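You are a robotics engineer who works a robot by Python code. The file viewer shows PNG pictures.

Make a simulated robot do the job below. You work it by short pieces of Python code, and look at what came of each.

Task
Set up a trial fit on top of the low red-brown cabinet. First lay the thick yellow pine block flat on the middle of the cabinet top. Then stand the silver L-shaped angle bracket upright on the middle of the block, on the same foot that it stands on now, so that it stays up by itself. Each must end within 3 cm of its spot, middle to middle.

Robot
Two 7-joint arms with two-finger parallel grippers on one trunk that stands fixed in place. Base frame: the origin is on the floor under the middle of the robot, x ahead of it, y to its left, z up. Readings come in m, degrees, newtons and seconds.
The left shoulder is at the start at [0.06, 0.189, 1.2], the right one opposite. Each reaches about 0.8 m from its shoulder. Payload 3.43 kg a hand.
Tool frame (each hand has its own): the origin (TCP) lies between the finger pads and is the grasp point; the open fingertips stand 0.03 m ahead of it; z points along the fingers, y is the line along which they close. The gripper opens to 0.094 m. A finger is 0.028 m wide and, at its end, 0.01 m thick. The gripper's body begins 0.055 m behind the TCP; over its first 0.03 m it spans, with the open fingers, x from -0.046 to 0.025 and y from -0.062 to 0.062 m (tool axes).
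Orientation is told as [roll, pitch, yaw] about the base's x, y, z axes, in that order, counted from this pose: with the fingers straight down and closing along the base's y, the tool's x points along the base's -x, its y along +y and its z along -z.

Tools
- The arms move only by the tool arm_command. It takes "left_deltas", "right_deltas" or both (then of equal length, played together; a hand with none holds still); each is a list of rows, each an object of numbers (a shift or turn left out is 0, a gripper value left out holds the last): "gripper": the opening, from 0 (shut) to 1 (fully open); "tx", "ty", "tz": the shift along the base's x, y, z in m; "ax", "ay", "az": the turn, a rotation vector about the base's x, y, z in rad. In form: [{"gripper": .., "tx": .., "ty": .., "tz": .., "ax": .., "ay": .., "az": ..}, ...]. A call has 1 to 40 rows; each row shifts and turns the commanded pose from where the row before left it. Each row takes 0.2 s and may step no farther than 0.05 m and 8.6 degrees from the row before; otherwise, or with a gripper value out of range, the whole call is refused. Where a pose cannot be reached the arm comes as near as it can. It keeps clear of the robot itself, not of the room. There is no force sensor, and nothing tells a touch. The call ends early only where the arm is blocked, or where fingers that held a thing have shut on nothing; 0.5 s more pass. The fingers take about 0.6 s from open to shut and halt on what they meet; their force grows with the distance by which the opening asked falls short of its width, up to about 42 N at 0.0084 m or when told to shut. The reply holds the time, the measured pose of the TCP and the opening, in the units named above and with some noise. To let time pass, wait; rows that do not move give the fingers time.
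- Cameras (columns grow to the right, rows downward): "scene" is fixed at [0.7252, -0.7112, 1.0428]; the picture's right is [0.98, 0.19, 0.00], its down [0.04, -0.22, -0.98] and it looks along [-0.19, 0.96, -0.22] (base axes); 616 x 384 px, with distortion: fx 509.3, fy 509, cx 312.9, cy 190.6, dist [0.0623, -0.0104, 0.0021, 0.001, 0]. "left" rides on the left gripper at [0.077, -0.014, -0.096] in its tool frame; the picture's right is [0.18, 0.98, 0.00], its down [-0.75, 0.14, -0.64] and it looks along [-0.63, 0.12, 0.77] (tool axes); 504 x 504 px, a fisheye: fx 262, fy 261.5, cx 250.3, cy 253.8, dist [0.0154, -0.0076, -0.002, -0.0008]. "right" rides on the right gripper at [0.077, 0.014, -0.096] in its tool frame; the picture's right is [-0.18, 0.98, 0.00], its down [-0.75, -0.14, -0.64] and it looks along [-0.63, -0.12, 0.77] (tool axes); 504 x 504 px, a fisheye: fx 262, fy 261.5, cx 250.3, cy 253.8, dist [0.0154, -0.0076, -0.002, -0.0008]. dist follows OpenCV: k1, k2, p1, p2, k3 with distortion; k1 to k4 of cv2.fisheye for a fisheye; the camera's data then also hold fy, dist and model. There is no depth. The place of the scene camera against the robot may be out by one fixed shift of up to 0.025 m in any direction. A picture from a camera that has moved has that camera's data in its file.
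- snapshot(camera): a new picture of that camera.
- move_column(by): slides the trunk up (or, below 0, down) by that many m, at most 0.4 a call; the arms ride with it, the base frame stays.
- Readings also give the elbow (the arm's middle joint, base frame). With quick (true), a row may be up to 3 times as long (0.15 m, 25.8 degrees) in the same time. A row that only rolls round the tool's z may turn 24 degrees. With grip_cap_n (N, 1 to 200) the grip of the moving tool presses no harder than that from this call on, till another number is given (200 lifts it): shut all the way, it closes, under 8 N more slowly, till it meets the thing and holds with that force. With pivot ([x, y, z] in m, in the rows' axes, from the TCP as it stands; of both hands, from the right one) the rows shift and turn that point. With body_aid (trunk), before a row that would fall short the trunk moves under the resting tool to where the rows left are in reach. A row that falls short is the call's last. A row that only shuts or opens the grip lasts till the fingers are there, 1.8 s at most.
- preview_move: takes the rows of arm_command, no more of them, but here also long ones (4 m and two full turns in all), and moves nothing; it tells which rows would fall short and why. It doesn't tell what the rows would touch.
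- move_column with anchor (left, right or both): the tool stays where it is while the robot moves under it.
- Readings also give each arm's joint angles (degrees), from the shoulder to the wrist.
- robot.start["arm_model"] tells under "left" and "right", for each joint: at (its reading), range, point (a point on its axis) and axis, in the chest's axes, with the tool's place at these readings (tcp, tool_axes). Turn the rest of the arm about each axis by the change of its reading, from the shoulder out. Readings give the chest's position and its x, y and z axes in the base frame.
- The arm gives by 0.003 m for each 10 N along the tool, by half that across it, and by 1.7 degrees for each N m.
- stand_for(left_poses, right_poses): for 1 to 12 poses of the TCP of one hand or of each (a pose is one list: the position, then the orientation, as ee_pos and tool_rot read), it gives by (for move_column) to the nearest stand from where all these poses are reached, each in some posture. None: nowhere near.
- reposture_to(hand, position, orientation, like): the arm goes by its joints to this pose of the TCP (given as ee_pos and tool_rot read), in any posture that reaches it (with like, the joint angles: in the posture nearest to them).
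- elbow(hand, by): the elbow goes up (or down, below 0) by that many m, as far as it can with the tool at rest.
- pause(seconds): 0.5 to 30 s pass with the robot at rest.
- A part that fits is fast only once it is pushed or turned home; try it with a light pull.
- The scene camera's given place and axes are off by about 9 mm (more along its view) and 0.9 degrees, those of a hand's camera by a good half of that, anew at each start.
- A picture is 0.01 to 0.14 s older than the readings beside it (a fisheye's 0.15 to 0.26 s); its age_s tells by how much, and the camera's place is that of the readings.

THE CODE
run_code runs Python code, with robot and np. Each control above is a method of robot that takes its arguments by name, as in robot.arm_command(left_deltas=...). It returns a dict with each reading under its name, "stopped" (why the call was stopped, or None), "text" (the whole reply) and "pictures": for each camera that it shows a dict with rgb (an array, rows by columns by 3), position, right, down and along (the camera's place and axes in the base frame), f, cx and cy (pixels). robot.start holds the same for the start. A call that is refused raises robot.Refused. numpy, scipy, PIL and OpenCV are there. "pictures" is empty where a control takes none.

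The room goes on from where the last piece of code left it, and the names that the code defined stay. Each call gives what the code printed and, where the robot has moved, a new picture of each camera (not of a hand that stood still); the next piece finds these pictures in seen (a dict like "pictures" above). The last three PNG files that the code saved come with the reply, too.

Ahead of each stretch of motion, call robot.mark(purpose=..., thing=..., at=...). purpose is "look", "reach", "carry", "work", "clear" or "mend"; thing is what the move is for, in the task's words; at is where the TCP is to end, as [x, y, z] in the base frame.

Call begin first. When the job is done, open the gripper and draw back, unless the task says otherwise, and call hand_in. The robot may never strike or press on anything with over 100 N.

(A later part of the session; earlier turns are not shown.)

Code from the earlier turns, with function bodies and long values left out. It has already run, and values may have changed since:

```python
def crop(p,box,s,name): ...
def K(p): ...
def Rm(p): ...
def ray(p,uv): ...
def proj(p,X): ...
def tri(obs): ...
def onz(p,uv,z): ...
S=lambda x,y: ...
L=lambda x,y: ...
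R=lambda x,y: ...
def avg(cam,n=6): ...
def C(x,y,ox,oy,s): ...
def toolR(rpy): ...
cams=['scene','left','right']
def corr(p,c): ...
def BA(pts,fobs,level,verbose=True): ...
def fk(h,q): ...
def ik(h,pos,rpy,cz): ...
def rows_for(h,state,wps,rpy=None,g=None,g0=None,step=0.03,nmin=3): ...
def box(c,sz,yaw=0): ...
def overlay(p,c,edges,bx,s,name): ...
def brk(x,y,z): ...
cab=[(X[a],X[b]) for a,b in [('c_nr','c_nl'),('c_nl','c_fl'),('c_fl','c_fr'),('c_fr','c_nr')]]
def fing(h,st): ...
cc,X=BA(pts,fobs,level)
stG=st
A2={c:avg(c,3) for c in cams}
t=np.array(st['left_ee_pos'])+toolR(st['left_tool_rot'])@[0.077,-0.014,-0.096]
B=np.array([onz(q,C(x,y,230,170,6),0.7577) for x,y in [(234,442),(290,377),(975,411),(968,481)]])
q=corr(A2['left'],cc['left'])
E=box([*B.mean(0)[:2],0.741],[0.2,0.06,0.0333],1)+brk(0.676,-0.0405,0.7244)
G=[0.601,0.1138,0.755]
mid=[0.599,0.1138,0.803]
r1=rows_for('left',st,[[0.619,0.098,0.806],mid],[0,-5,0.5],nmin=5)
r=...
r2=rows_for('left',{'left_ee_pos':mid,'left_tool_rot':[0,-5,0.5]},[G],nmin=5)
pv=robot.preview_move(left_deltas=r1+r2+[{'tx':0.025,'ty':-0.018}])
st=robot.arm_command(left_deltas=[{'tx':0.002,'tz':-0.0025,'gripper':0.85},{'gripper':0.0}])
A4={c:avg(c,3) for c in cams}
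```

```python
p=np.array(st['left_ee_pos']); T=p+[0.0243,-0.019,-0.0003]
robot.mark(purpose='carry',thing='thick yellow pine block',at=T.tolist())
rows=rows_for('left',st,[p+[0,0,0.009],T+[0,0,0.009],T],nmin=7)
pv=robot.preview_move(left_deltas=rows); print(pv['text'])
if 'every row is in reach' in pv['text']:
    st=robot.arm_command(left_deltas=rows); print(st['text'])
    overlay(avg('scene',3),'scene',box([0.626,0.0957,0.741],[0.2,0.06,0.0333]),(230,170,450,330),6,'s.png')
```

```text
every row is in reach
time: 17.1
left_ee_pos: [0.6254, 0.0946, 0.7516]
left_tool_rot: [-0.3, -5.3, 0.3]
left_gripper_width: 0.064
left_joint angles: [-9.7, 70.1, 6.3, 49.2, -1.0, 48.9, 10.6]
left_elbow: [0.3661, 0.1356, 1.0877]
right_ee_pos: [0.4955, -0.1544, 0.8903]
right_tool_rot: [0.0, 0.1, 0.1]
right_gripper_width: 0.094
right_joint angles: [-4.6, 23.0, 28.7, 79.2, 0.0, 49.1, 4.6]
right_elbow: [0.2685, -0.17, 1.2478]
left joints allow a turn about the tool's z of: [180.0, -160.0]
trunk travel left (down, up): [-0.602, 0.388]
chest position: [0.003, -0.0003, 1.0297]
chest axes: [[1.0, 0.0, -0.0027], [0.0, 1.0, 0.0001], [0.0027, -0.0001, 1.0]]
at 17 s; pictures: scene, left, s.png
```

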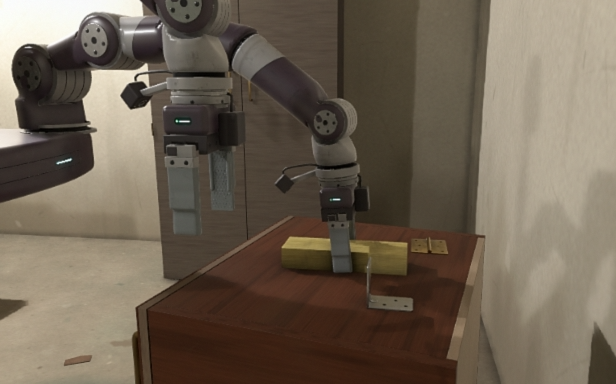

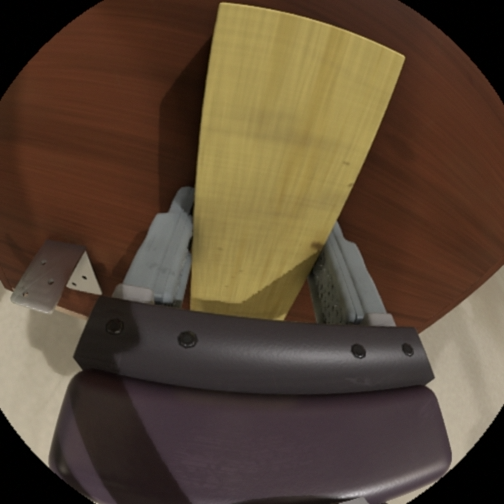

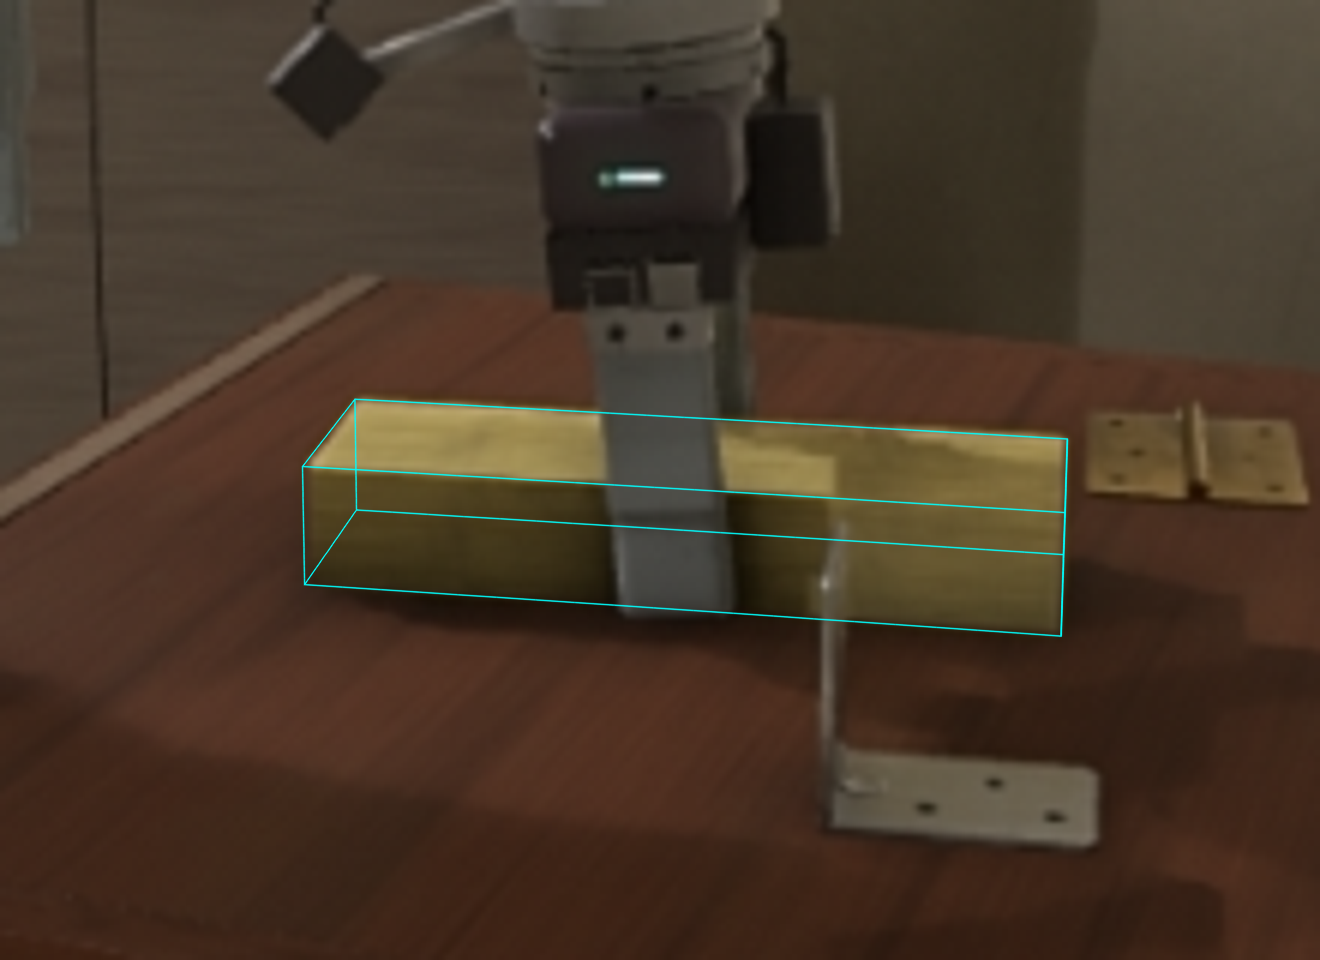

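```python
p=np.array(st['left_ee_pos']); H=[0.51,0.29,0.885]
robot.mark(purpose='clear',thing='thick yellow pine block',at=H)
rows=[{'gripper':1.0}]+rows_for('left',st,[p+[-0.005,0,0.06],p+[-0.015,0.005,0.115],H],step=0.045)
pv=robot.preview_move(left_deltas=rows); print(pv['text'])
assert 'every row is in reach' in pv['text']
st=robot.arm_command(left_deltas=rows); print(st['text'])
assert not st['stopped']
robot.mark(purpose='reach',thing='silver L-shaped angle bracket',at=[0.676,-0.0405,0.778])
rows=rows_for('right',st,[[0.628,-0.048,0.872],[0.655,-0.0405,0.822]],[0,-24,0],g=0.75,g0=1.0,step=0.04)
pv=robot.preview_move(right_deltas=rows+[{'tx':0.023,'tz':-0.046}]); print(pv['text'])
assert 'every row is in reach' in pv['text']
st=robot.arm_command(right_deltas=rows); print(st['text'])
A5={c:avg(c,3) for c in cams}
E=box([0.6265,0.0957,0.741],[0.2,0.06,0.0333])+brk(0.676,-0.0405,0.7244)
overlay(A5['scene'],'scene',E+fing('right',st),(270,180,450,330),7,'s.png')
overlay(A5['right'],'right',E,(150,130,400,330),5,'r.png')
overlay(A5['left'],'left',E+cab,(0,60,250,330),4,'l.png')
```

```text
every row is in reach
time: 20.2
left_ee_pos: [0.5105, 0.291, 0.8857]
left_tool_rot: [-0.4, -5.3, 0.3]
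left_gripper_width: 0.094
left_joint angles: [13.5, 30.2, 16.8, 86.1, 2.2, 41.7, -14.9]
left_elbow: [0.2748, 0.2389, 1.2518]
right_ee_pos: [0.4954, -0.1539, 0.8903]
right_tool_rot: [0.0, 0.1, 0.1]
right_gripper_width: 0.094
right_joint angles: [-4.6, 23.2, 28.7, 79.0, 0.0, 49.1, 4.6]
right_elbow: [0.2693, -0.1708, 1.2495]
left joints allow a turn about the tool's z of: [150.0, -180.0]
trunk travel left (down, up): [-0.602, 0.388]
chest position: [0.0024, 0.0002, 1.0297]
chest axes: [[1.0, 0.0, -0.002], [0.0, 1.0, -0.0004], [0.002, 0.0004, 1.0]]
every row is in reach
time: 23.2
left_ee_pos: [0.5106, 0.2911, 0.8855]
left_tool_rot: [-0.4, -5.3, 0.3]
left_gripper_width: 0.094
left_joint angles: [13.5, 30.2, 16.8, 86.2, 2.2, 41.7, -14.7]
left_elbow: [0.2753, 0.2391, 1.2503]
right_ee_pos: [0.6551, -0.0412, 0.822]
right_tool_rot: [-0.1, -23.8, 0.1]
right_gripper_width: 0.0701
right_joint angles: [-16.1, 52.4, 22.0, 50.0, -12.1, 33.0, 25.0]
right_elbow: [0.3356, -0.1088, 1.1356]
right joints allow a turn about the tool's z of: [150.0, -190.0]
trunk travel left (down, up): [-0.602, 0.388]
chest position: [0.0032, -0.0, 1.0295]
chest axes: [[1.0, 0.0, -0.0024], [0.0, 1.0, -0.0008], [0.0024, 0.0008, 1.0]]
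at 23 s; pictures: scene, right, left, s.png, r.png, l.png
```

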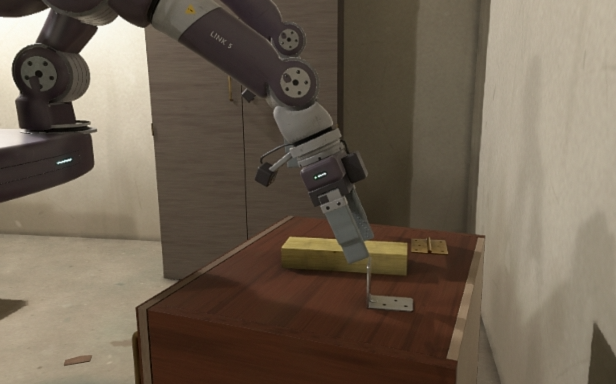

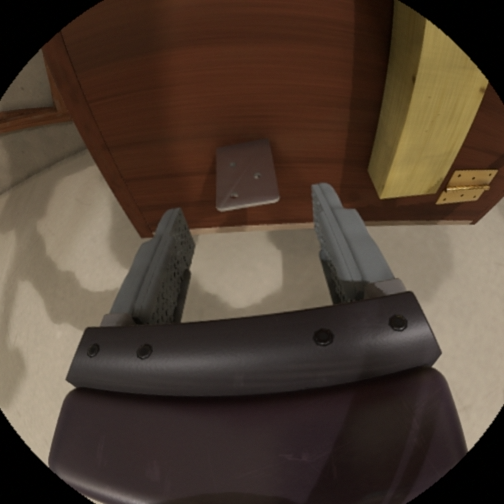

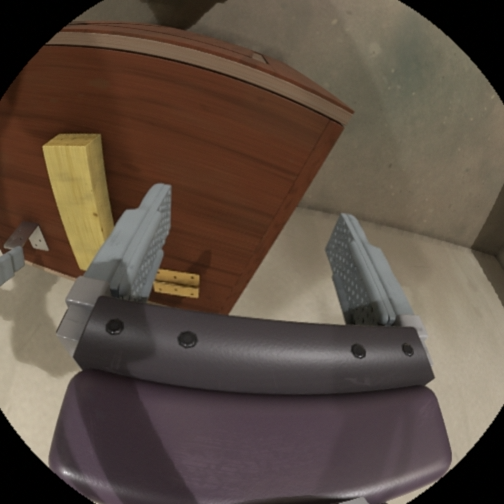

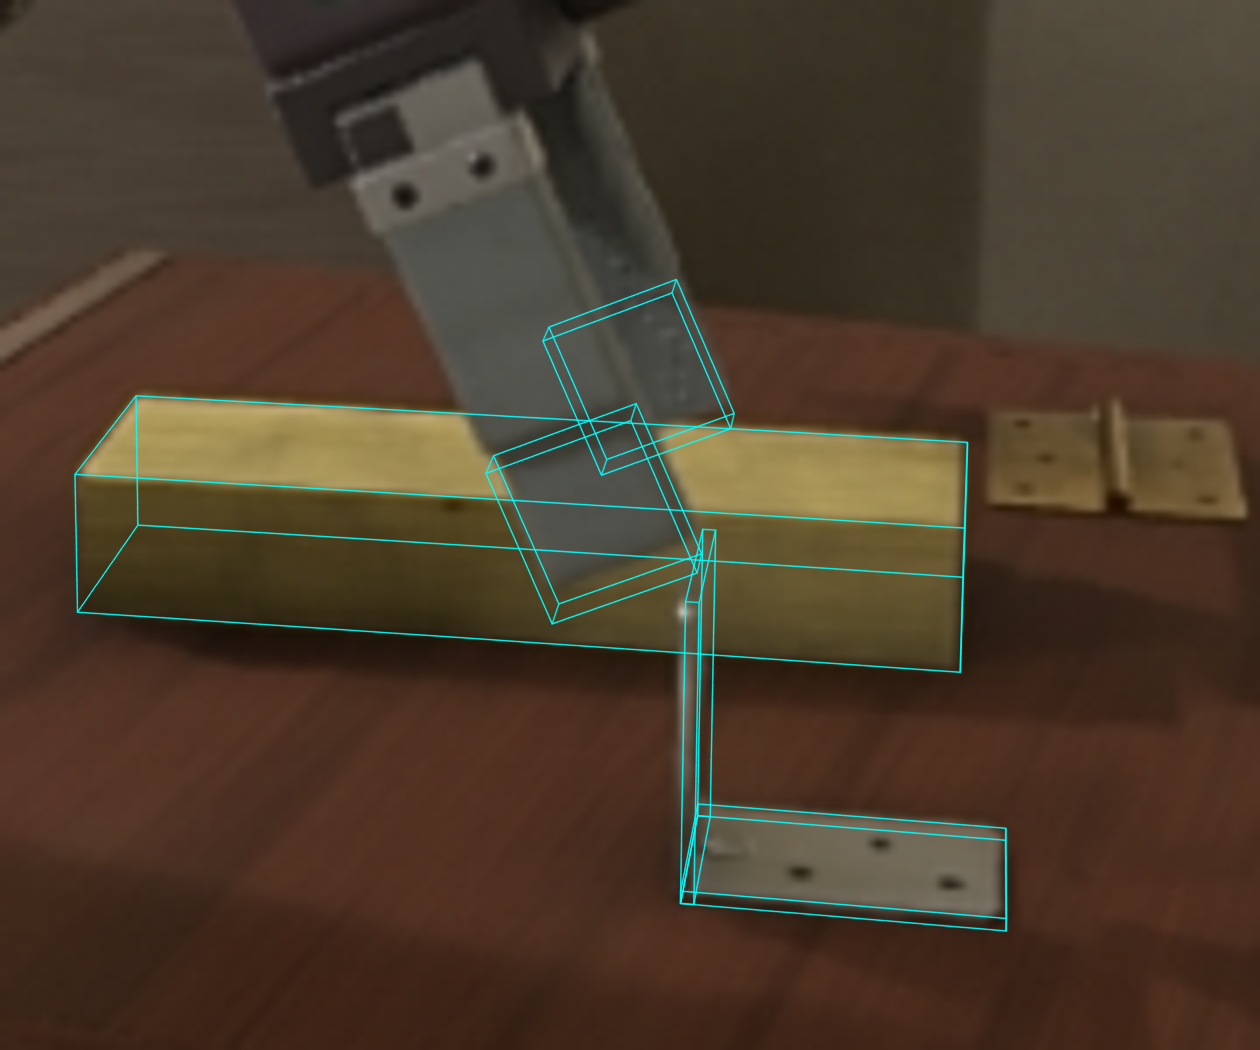

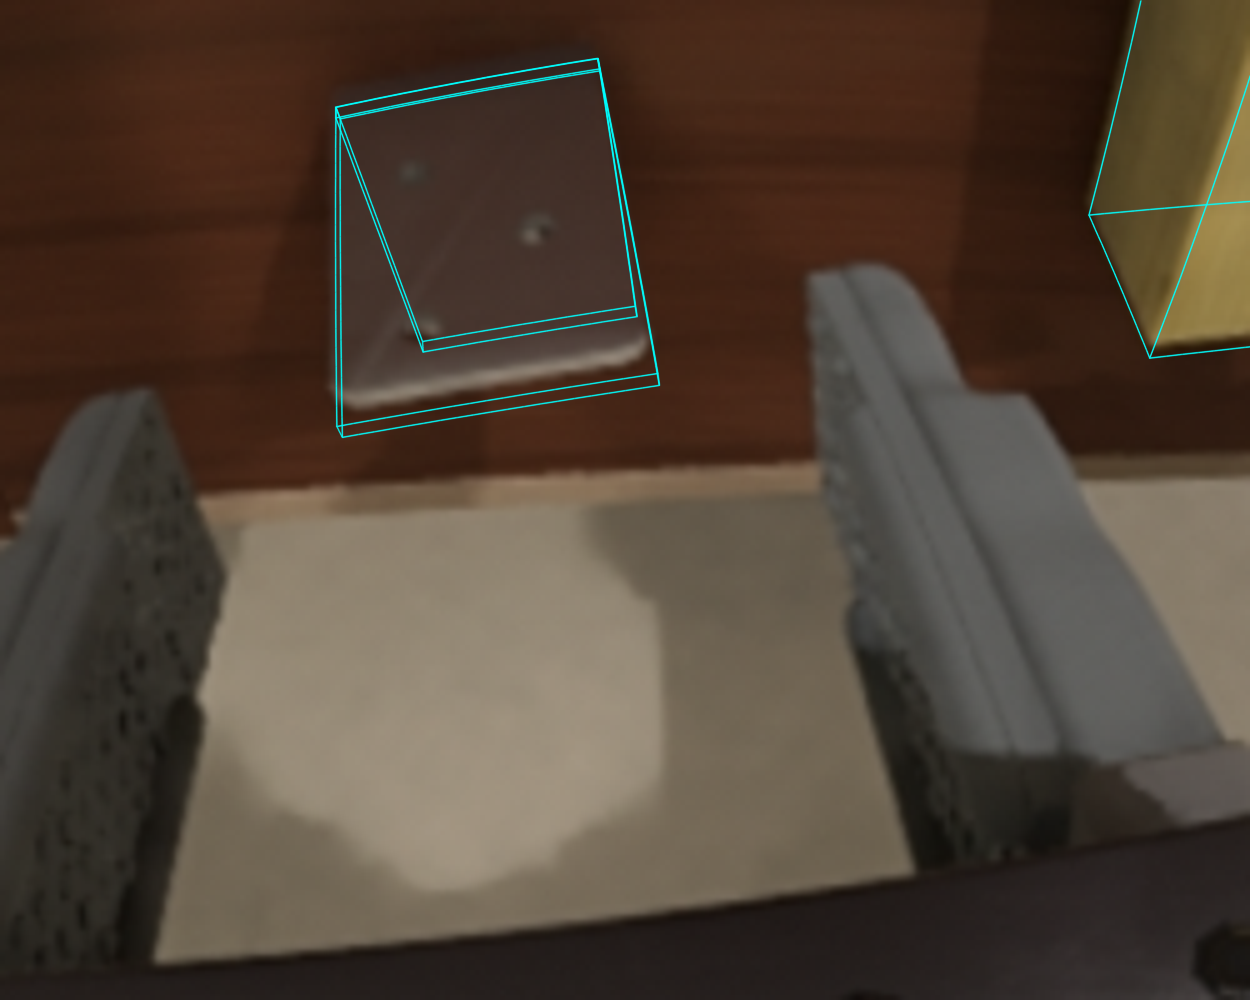

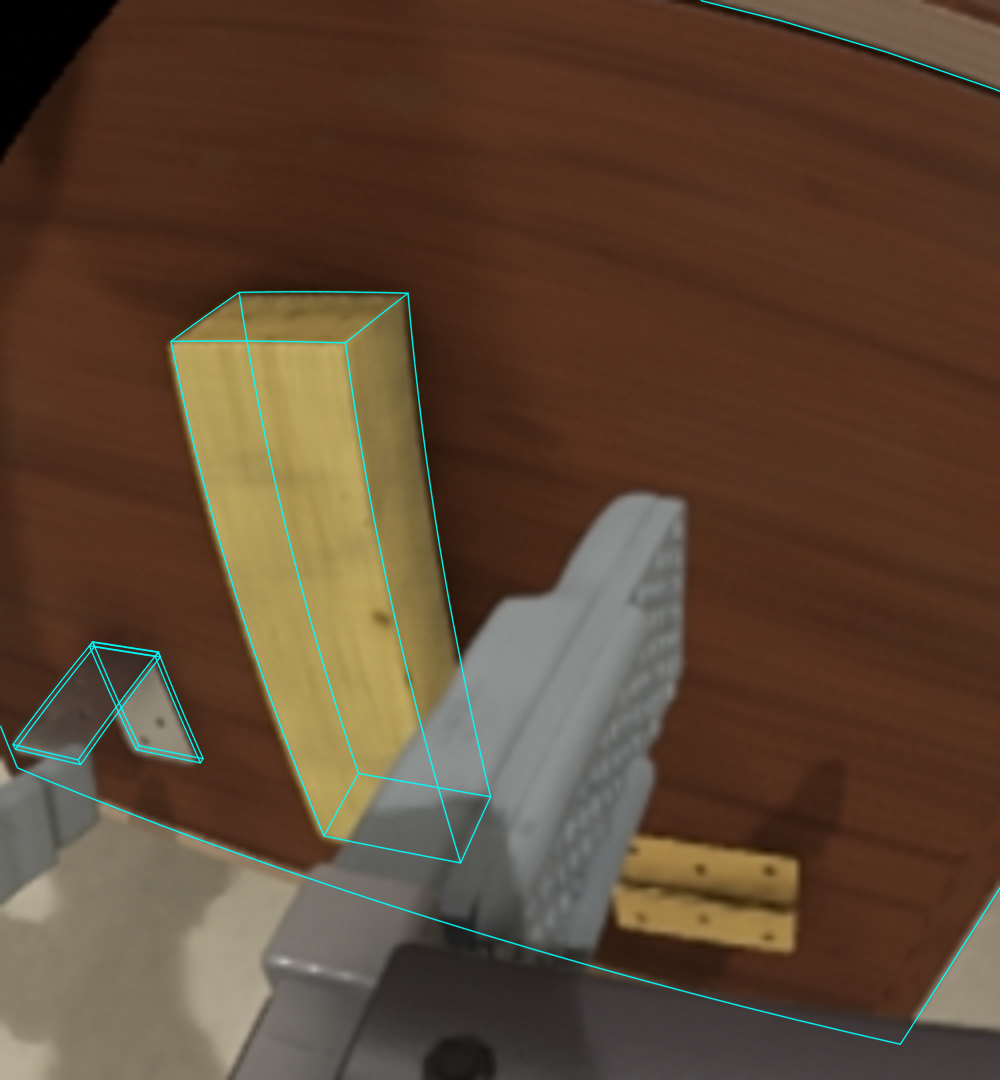

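```python
G=[0.675,-0.0412,0.7765]
robot.mark(purpose='reach',thing='silver L-shaped angle bracket',at=G)
st=robot.arm_command(right_deltas=rows_for('right',st,[G],nmin=4,g=0.6,g0=0.75)); print(st['right_ee_pos'],st['stopped'])
if np.abs(np.array(st['right_ee_pos'])-G).max()<0.0028 and not st['stopped']:
    st=robot.arm_command(right_deltas=[{'gripper':0.0}],grip_cap_n=200); print(st['text'])
A6={c:avg(c,3) for c in cams}
crop(A6['scene'],(320,220,430,325),9,'s.png');crop(A6['right'],(150,150,350,330),5,'r.png')
```

```text
[0.6746, -0.0418, 0.7775] None
time: 25.5
left_ee_pos: [0.5106, 0.2912, 0.8855]
left_tool_rot: [-0.4, -5.3, 0.3]
left_gripper_width: 0.094
left_joint angles: [13.5, 30.2, 16.8, 86.2, 2.2, 41.7, -14.7]
left_elbow: [0.271, 0.2381, 1.2481]
right_ee_pos: [0.675, -0.0416, 0.7774]
right_tool_rot: [-0.2, -24.0, 0.1]
right_gripper_width: 0.0393
right_joint angles: [-15.6, 64.3, 17.9, 41.2, -11.7, 33.9, 24.0]
right_elbow: [0.3547, -0.1045, 1.0859]
right joints allow a turn about the tool's z of: [150.0, -190.0]
trunk travel left (down, up): [-0.602, 0.388]
chest position: [0.0032, -0.0, 1.0295]
chest axes: [[1.0, 0.0, -0.0024], [0.0, 1.0, -0.0008], [0.0024, 0.0008, 1.0]]
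at 26 s; pictures: scene, right, s.png, r.png
```

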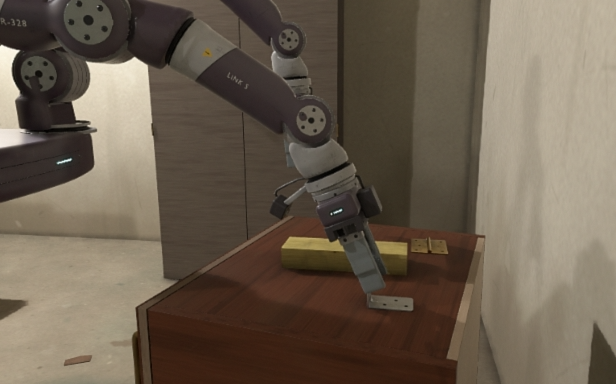

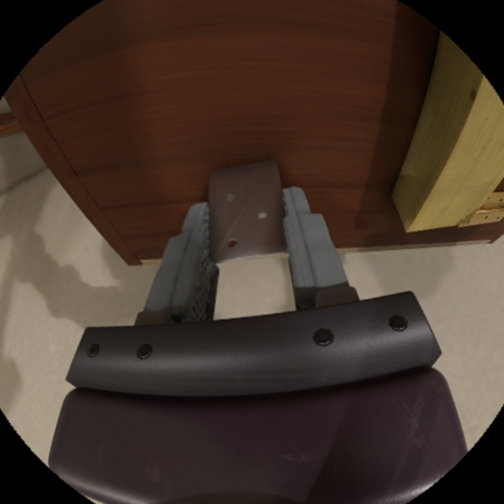

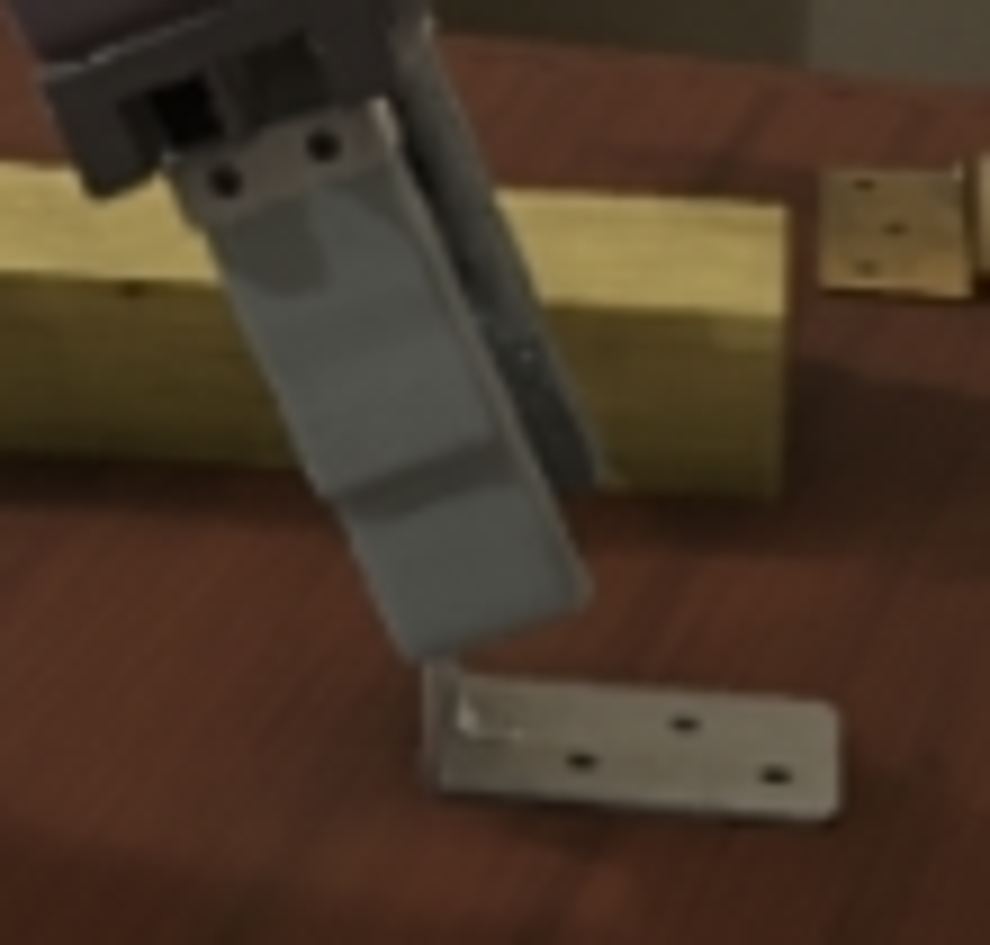

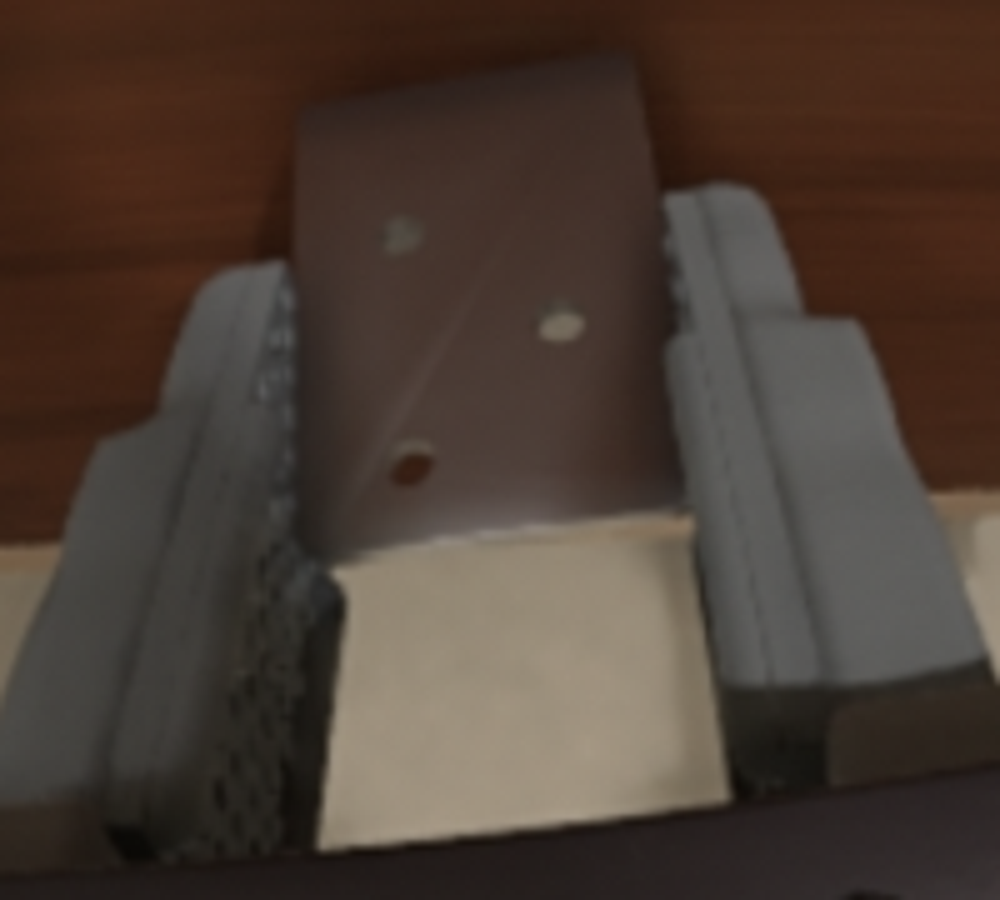

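```python
p=np.array(st['right_ee_pos']); T=np.array([0.600,0.095,0.8107])
robot.mark(purpose='carry',thing='silver L-shaped angle bracket',at=T.tolist())
rows=rows_for('right',st,[p+[-0.002,0.003,0.03],[0.645,0.015,0.829],T+[0.002,-0.004,0.018],T+[0,0,0.005]],step=0.02)
pv=robot.preview_move(right_deltas=rows); print(pv['text'])
assert 'every row is in reach' in pv['text']
st=robot.arm_command(right_deltas=rows); print(st['text'])
A7={c:avg(c,3) for c in cams}
crop(A7['scene'],(275,180,415,285),9,'s.png');crop(A7['right'],(150,150,350,330),5,'r.png');crop(A7['left'],(0,120,170,300),6,'l.png')
```

```text
every row is in reach
time: 28.8
left_ee_pos: [0.5107, 0.2914, 0.8854]
left_tool_rot: [-0.4, -5.3, 0.3]
left_gripper_width: 0.094
left_joint angles: [13.4, 30.2, 16.8, 86.1, 2.1, 41.7, -14.7]
left_elbow: [0.2748, 0.2397, 1.2482]
right_ee_pos: [0.6009, 0.0977, 0.8147]
right_tool_rot: [0.2, -23.8, -0.2]
right_gripper_width: 0.0393
right_joint angles: [-32.0, 54.6, 22.0, 47.0, -20.5, 37.6, 46.4]
right_elbow: [0.3082, -0.0339, 1.1278]
right joints allow a turn about the tool's z of: [130.0, -220.0]
trunk travel left (down, up): [-0.602, 0.388]
chest position: [0.0031, 0.0004, 1.0295]
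chest axes: [[1.0, 0.0, -0.0024], [0.0, 1.0, -0.0012], [0.0024, 0.0012, 1.0]]
at 29 s; pictures: scene, right, s.png, r.png, l.png
```

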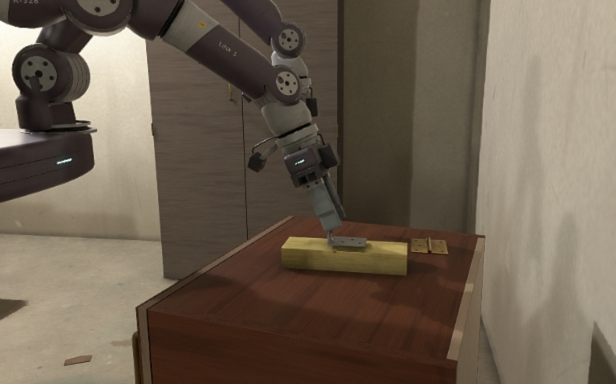

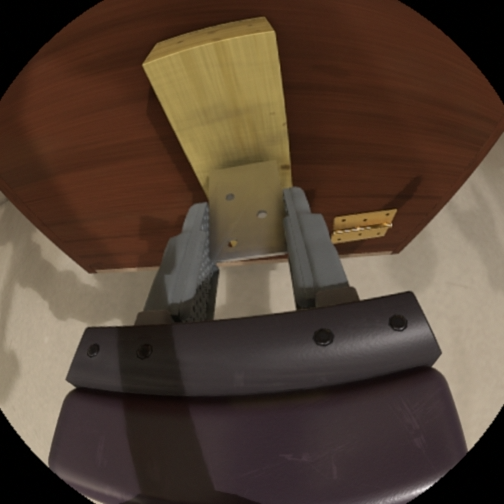

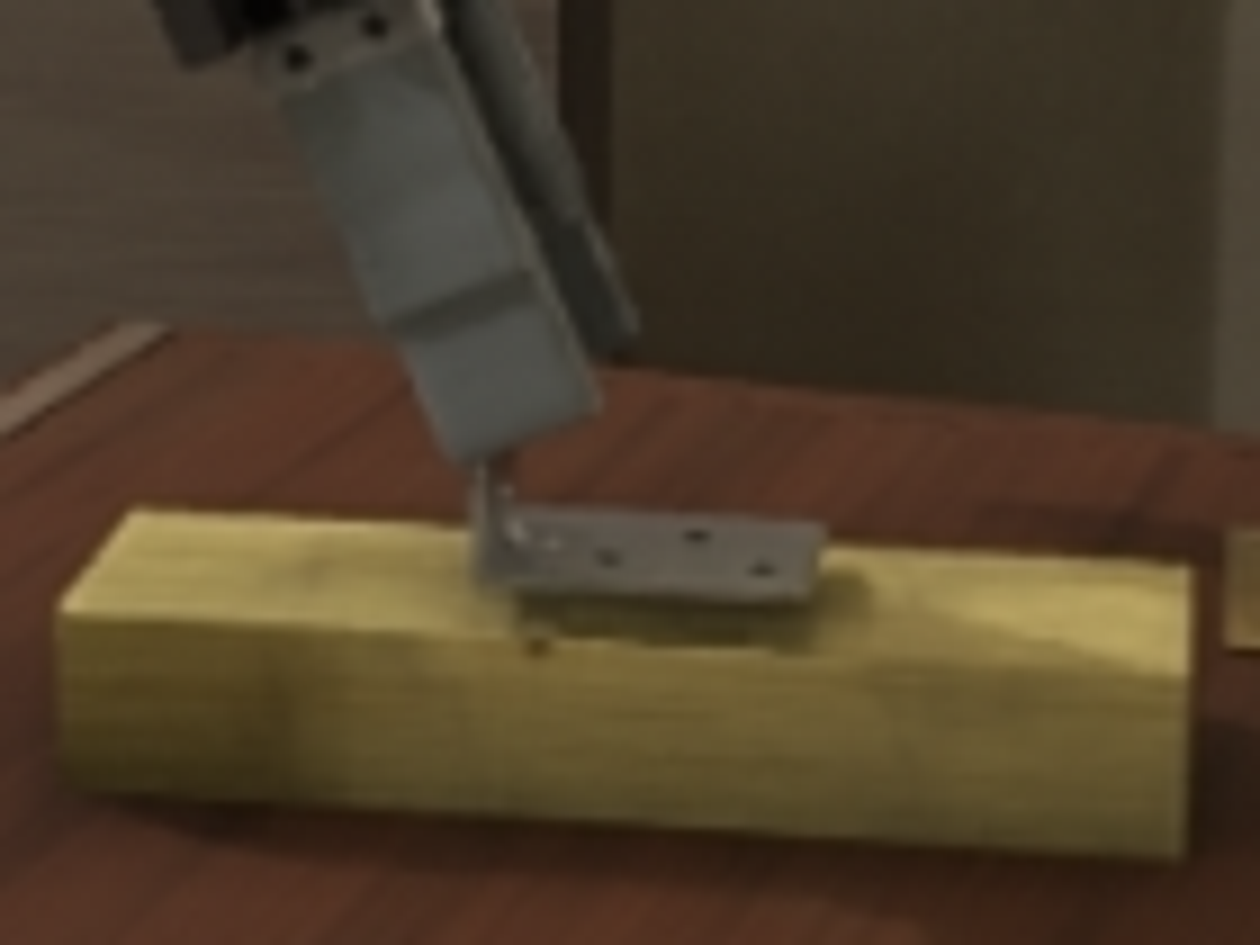

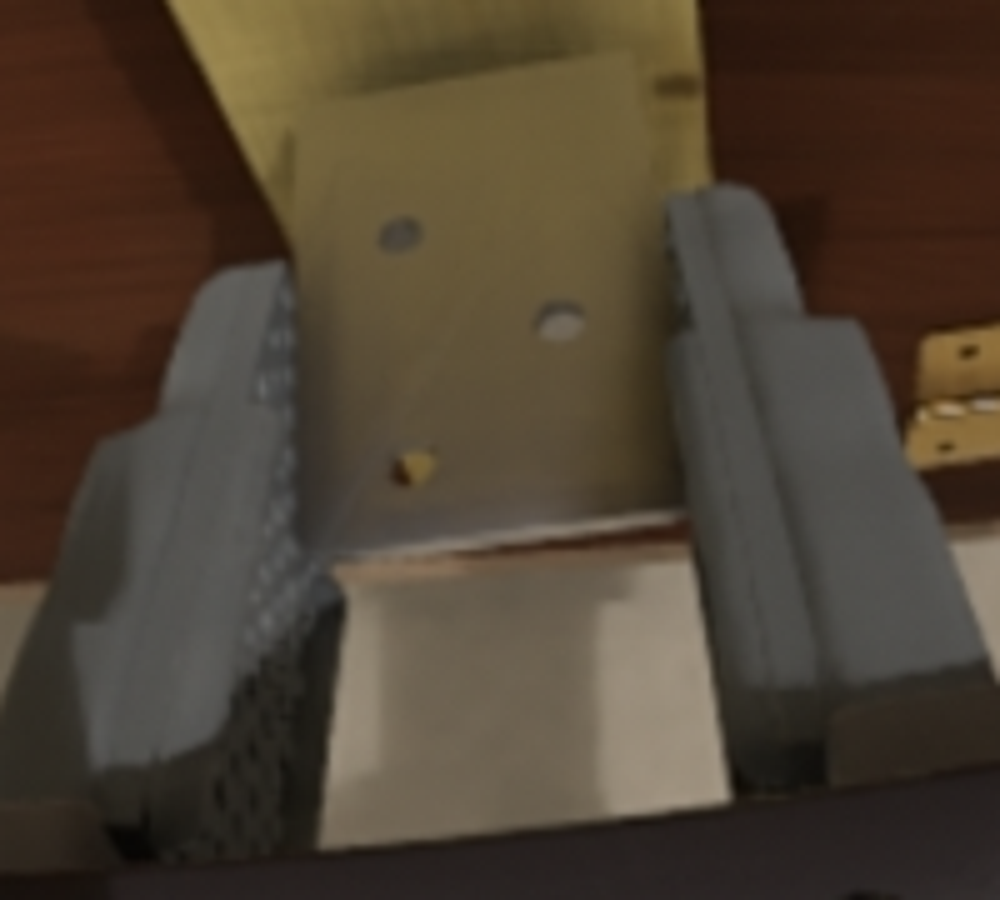

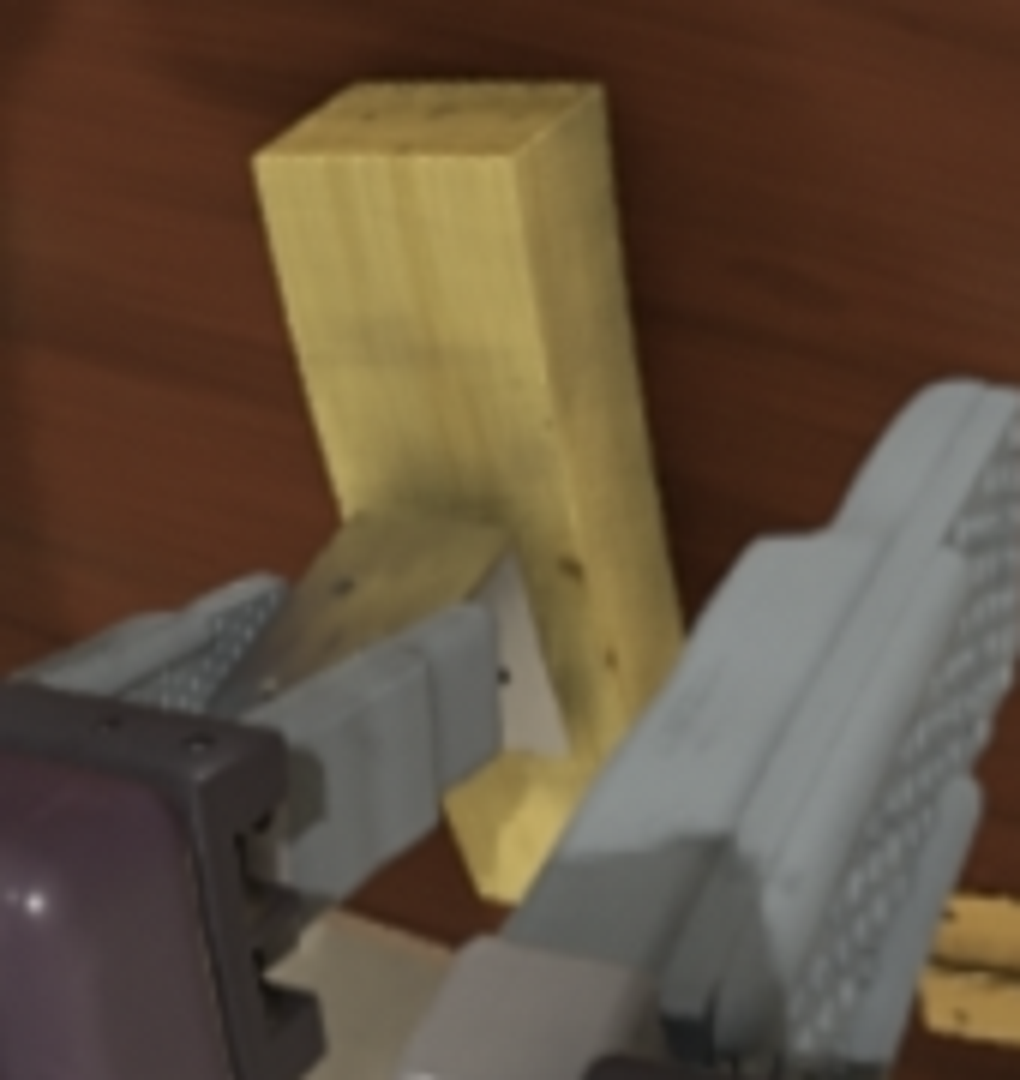

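```python
robot.mark(purpose='carry',thing='silver L-shaped angle bracket',at=[0.601,0.097,0.810])
st=robot.arm_command(right_deltas=[{'tz':-0.0025,'ty':-0.0007},{'tz':-0.0015},{'tz':-0.0007}]); print(st['right_ee_pos'],st['right_tool_rot'],st['stopped'])
A8={c:avg(c,3) for c in cams}
crop(A8['scene'],(275,180,415,285),9,'s.png');crop(A8['right'],(150,130,350,330),5,'r.png')
```

```text
[0.6001, 0.095, 0.8105] [0.2, -23.9, -0.1] None
at 30 s; pictures: scene, right, s.png, r.png
```

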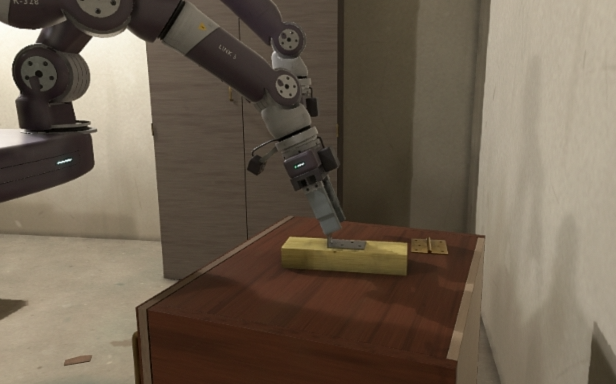

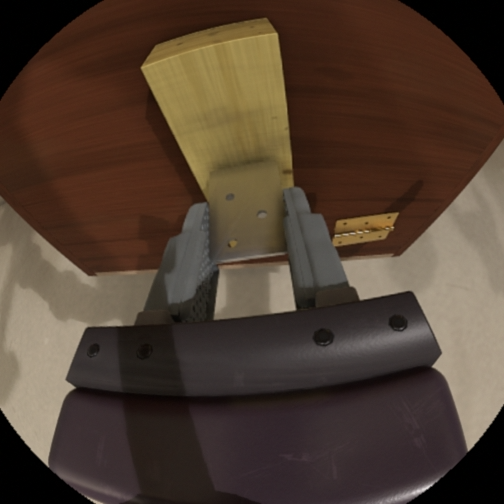

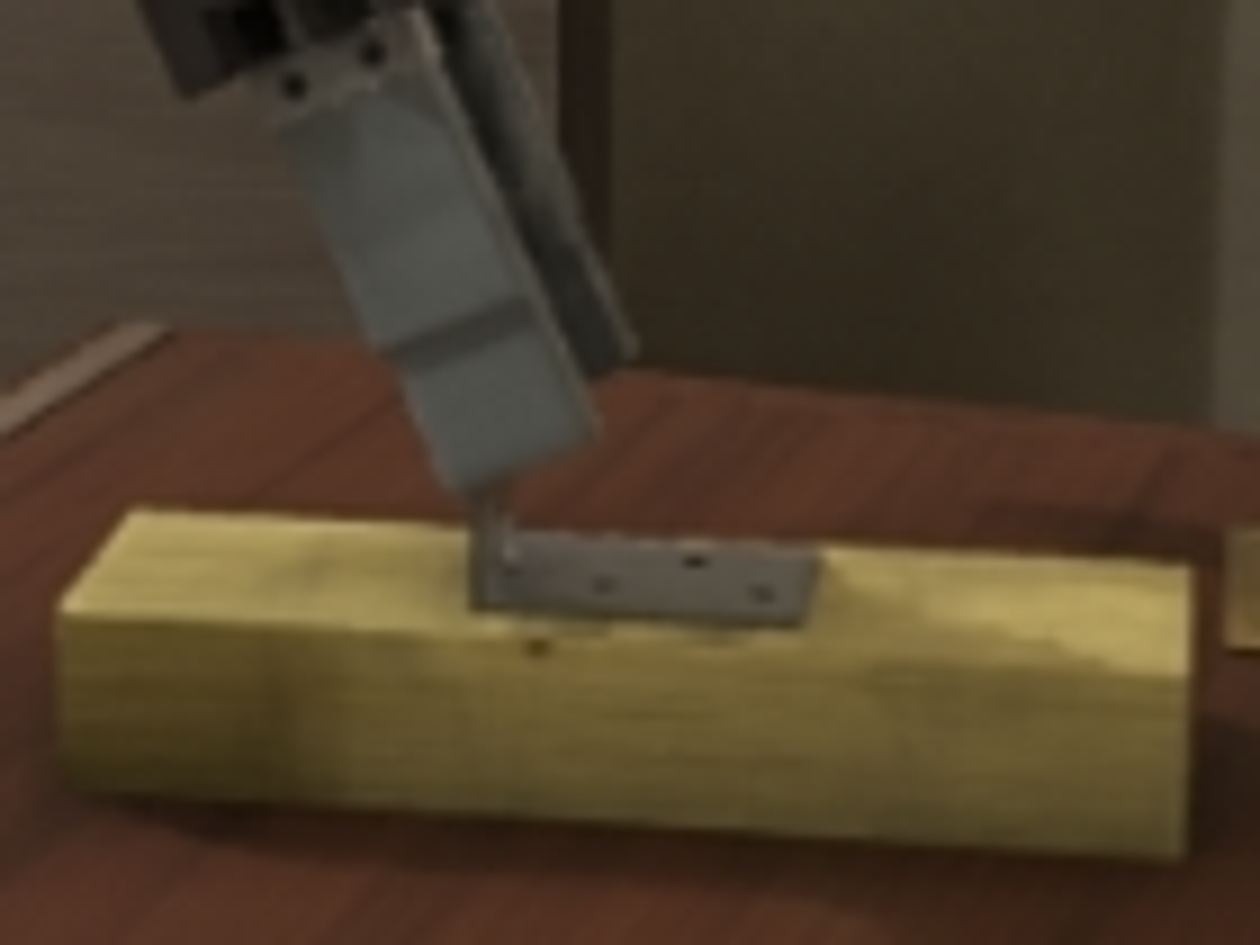

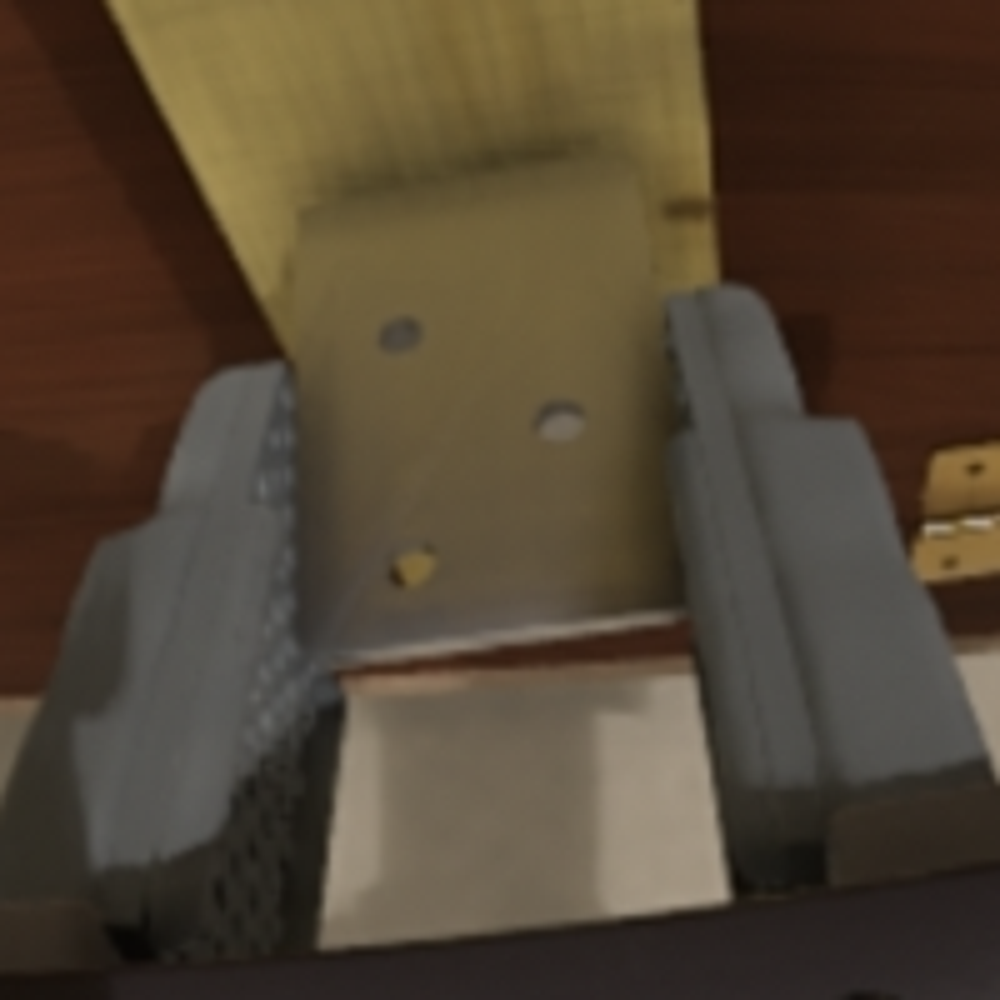

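```python
p=np.array(st['right_ee_pos']); H=[0.53,0.0,0.925]
robot.mark(purpose='clear',thing='silver L-shaped angle bracket',at=H)
rows=[{'gripper':0.8}]+rows_for('right',st,[p+[-0.022,0,0.05],p+[-0.04,0,0.09],H],step=0.04,g=1.0,g0=0.8)
pv=robot.preview_move(right_deltas=rows); print(pv['text'])
assert 'every row is in reach' in pv['text']
st=robot.arm_command(right_deltas=rows); print(st['text'])
A9={c:avg(c,3) for c in cams}
E=box([0.626,0.0957,0.741],[0.2,0.06,0.0333])+brk(0.601,0.0957,0.7577)+[(X[a],X[b]) for a,b in [('h_nr','h_nl'),('h_nl','h_fl'),('h_fl','h_fr'),('h_fr','h_nr')]]
overlay(A9['scene'],'scene',E,(265,185,460,290),7,'s.png');crop(A9['left'],(0,120,220,310),5,'l.png')
```

```text
every row is in reach
time: 32.4
left_ee_pos: [0.5107, 0.2912, 0.8854]
left_tool_rot: [-0.4, -5.3, 0.3]
left_gripper_width: 0.094
left_joint angles: [13.5, 30.3, 16.7, 86.0, 2.1, 41.7, -14.7]
left_elbow: [0.2748, 0.2397, 1.2482]
right_ee_pos: [0.5294, -0.0001, 0.9263]
right_tool_rot: [0.2, -24.1, -0.1]
right_gripper_width: 0.0941
right_joint angles: [-25.9, 17.8, 33.0, 77.7, -19.9, 31.0, 41.3]
right_elbow: [0.2336, -0.1051, 1.2562]
right joints allow a turn about the tool's z of: [130.0, -210.0]
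trunk travel left (down, up): [-0.602, 0.388]
chest position: [0.0027, 0.0001, 1.0295]
chest axes: [[1.0, 0.0, -0.0019], [0.0, 1.0, -0.0009], [0.0019, 0.0009, 1.0]]
at 32 s; pictures: scene, right, s.png, l.png
```

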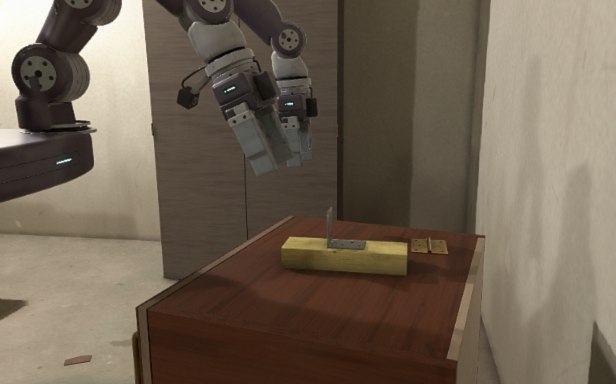

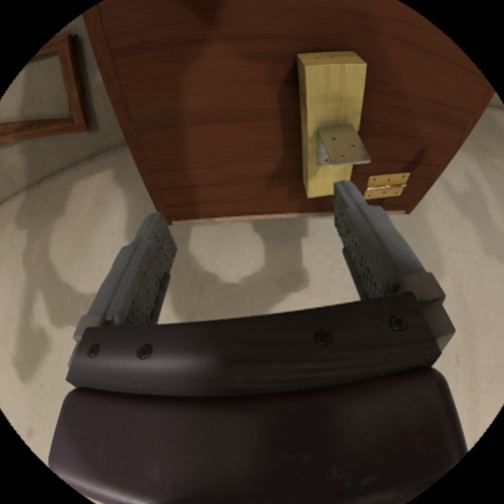

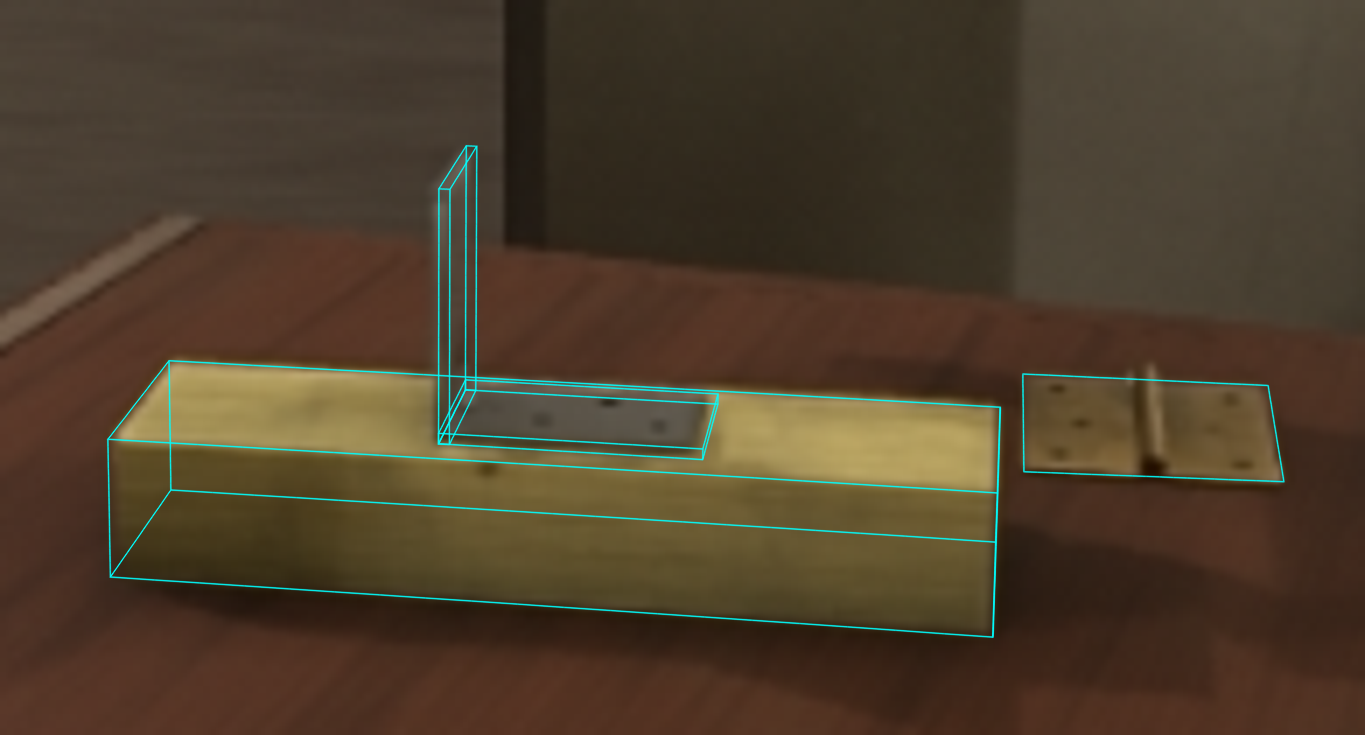

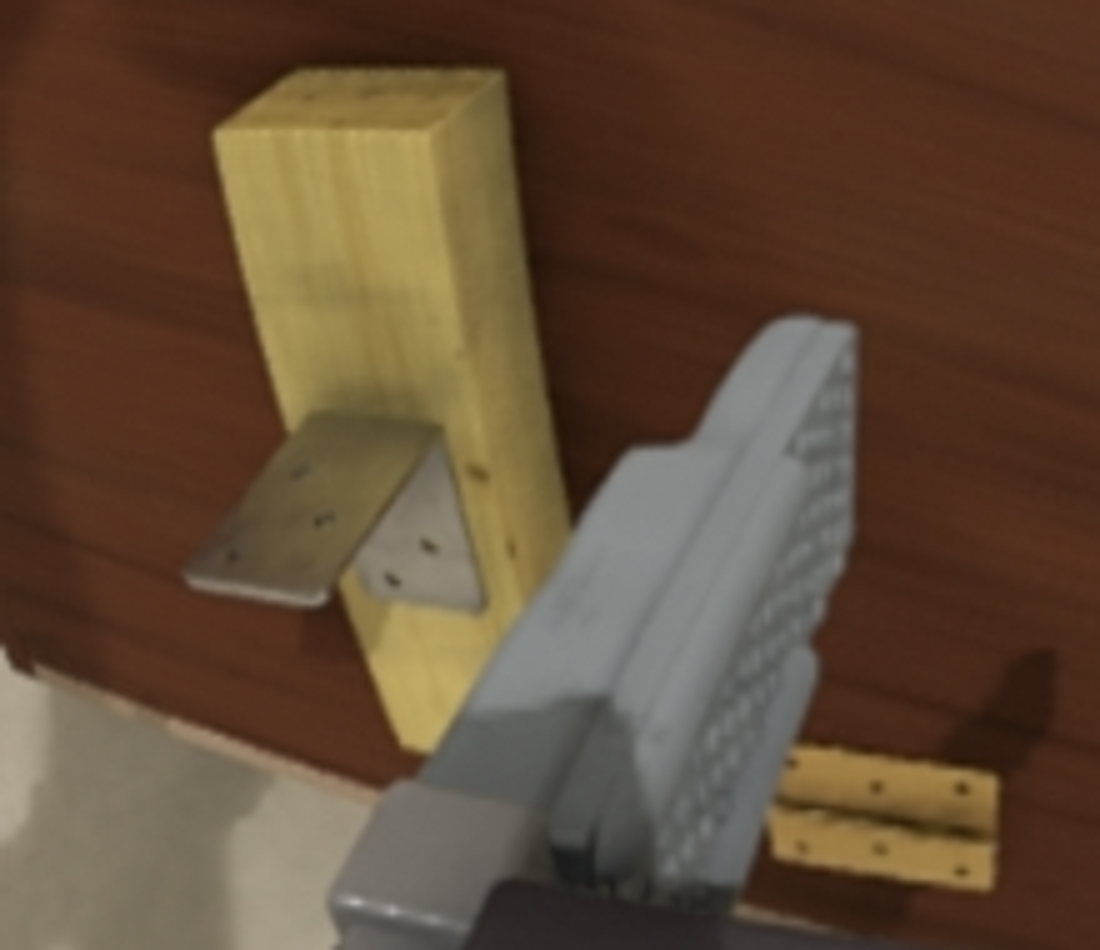

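Request:
hand_in()

```text
Handed in.
```

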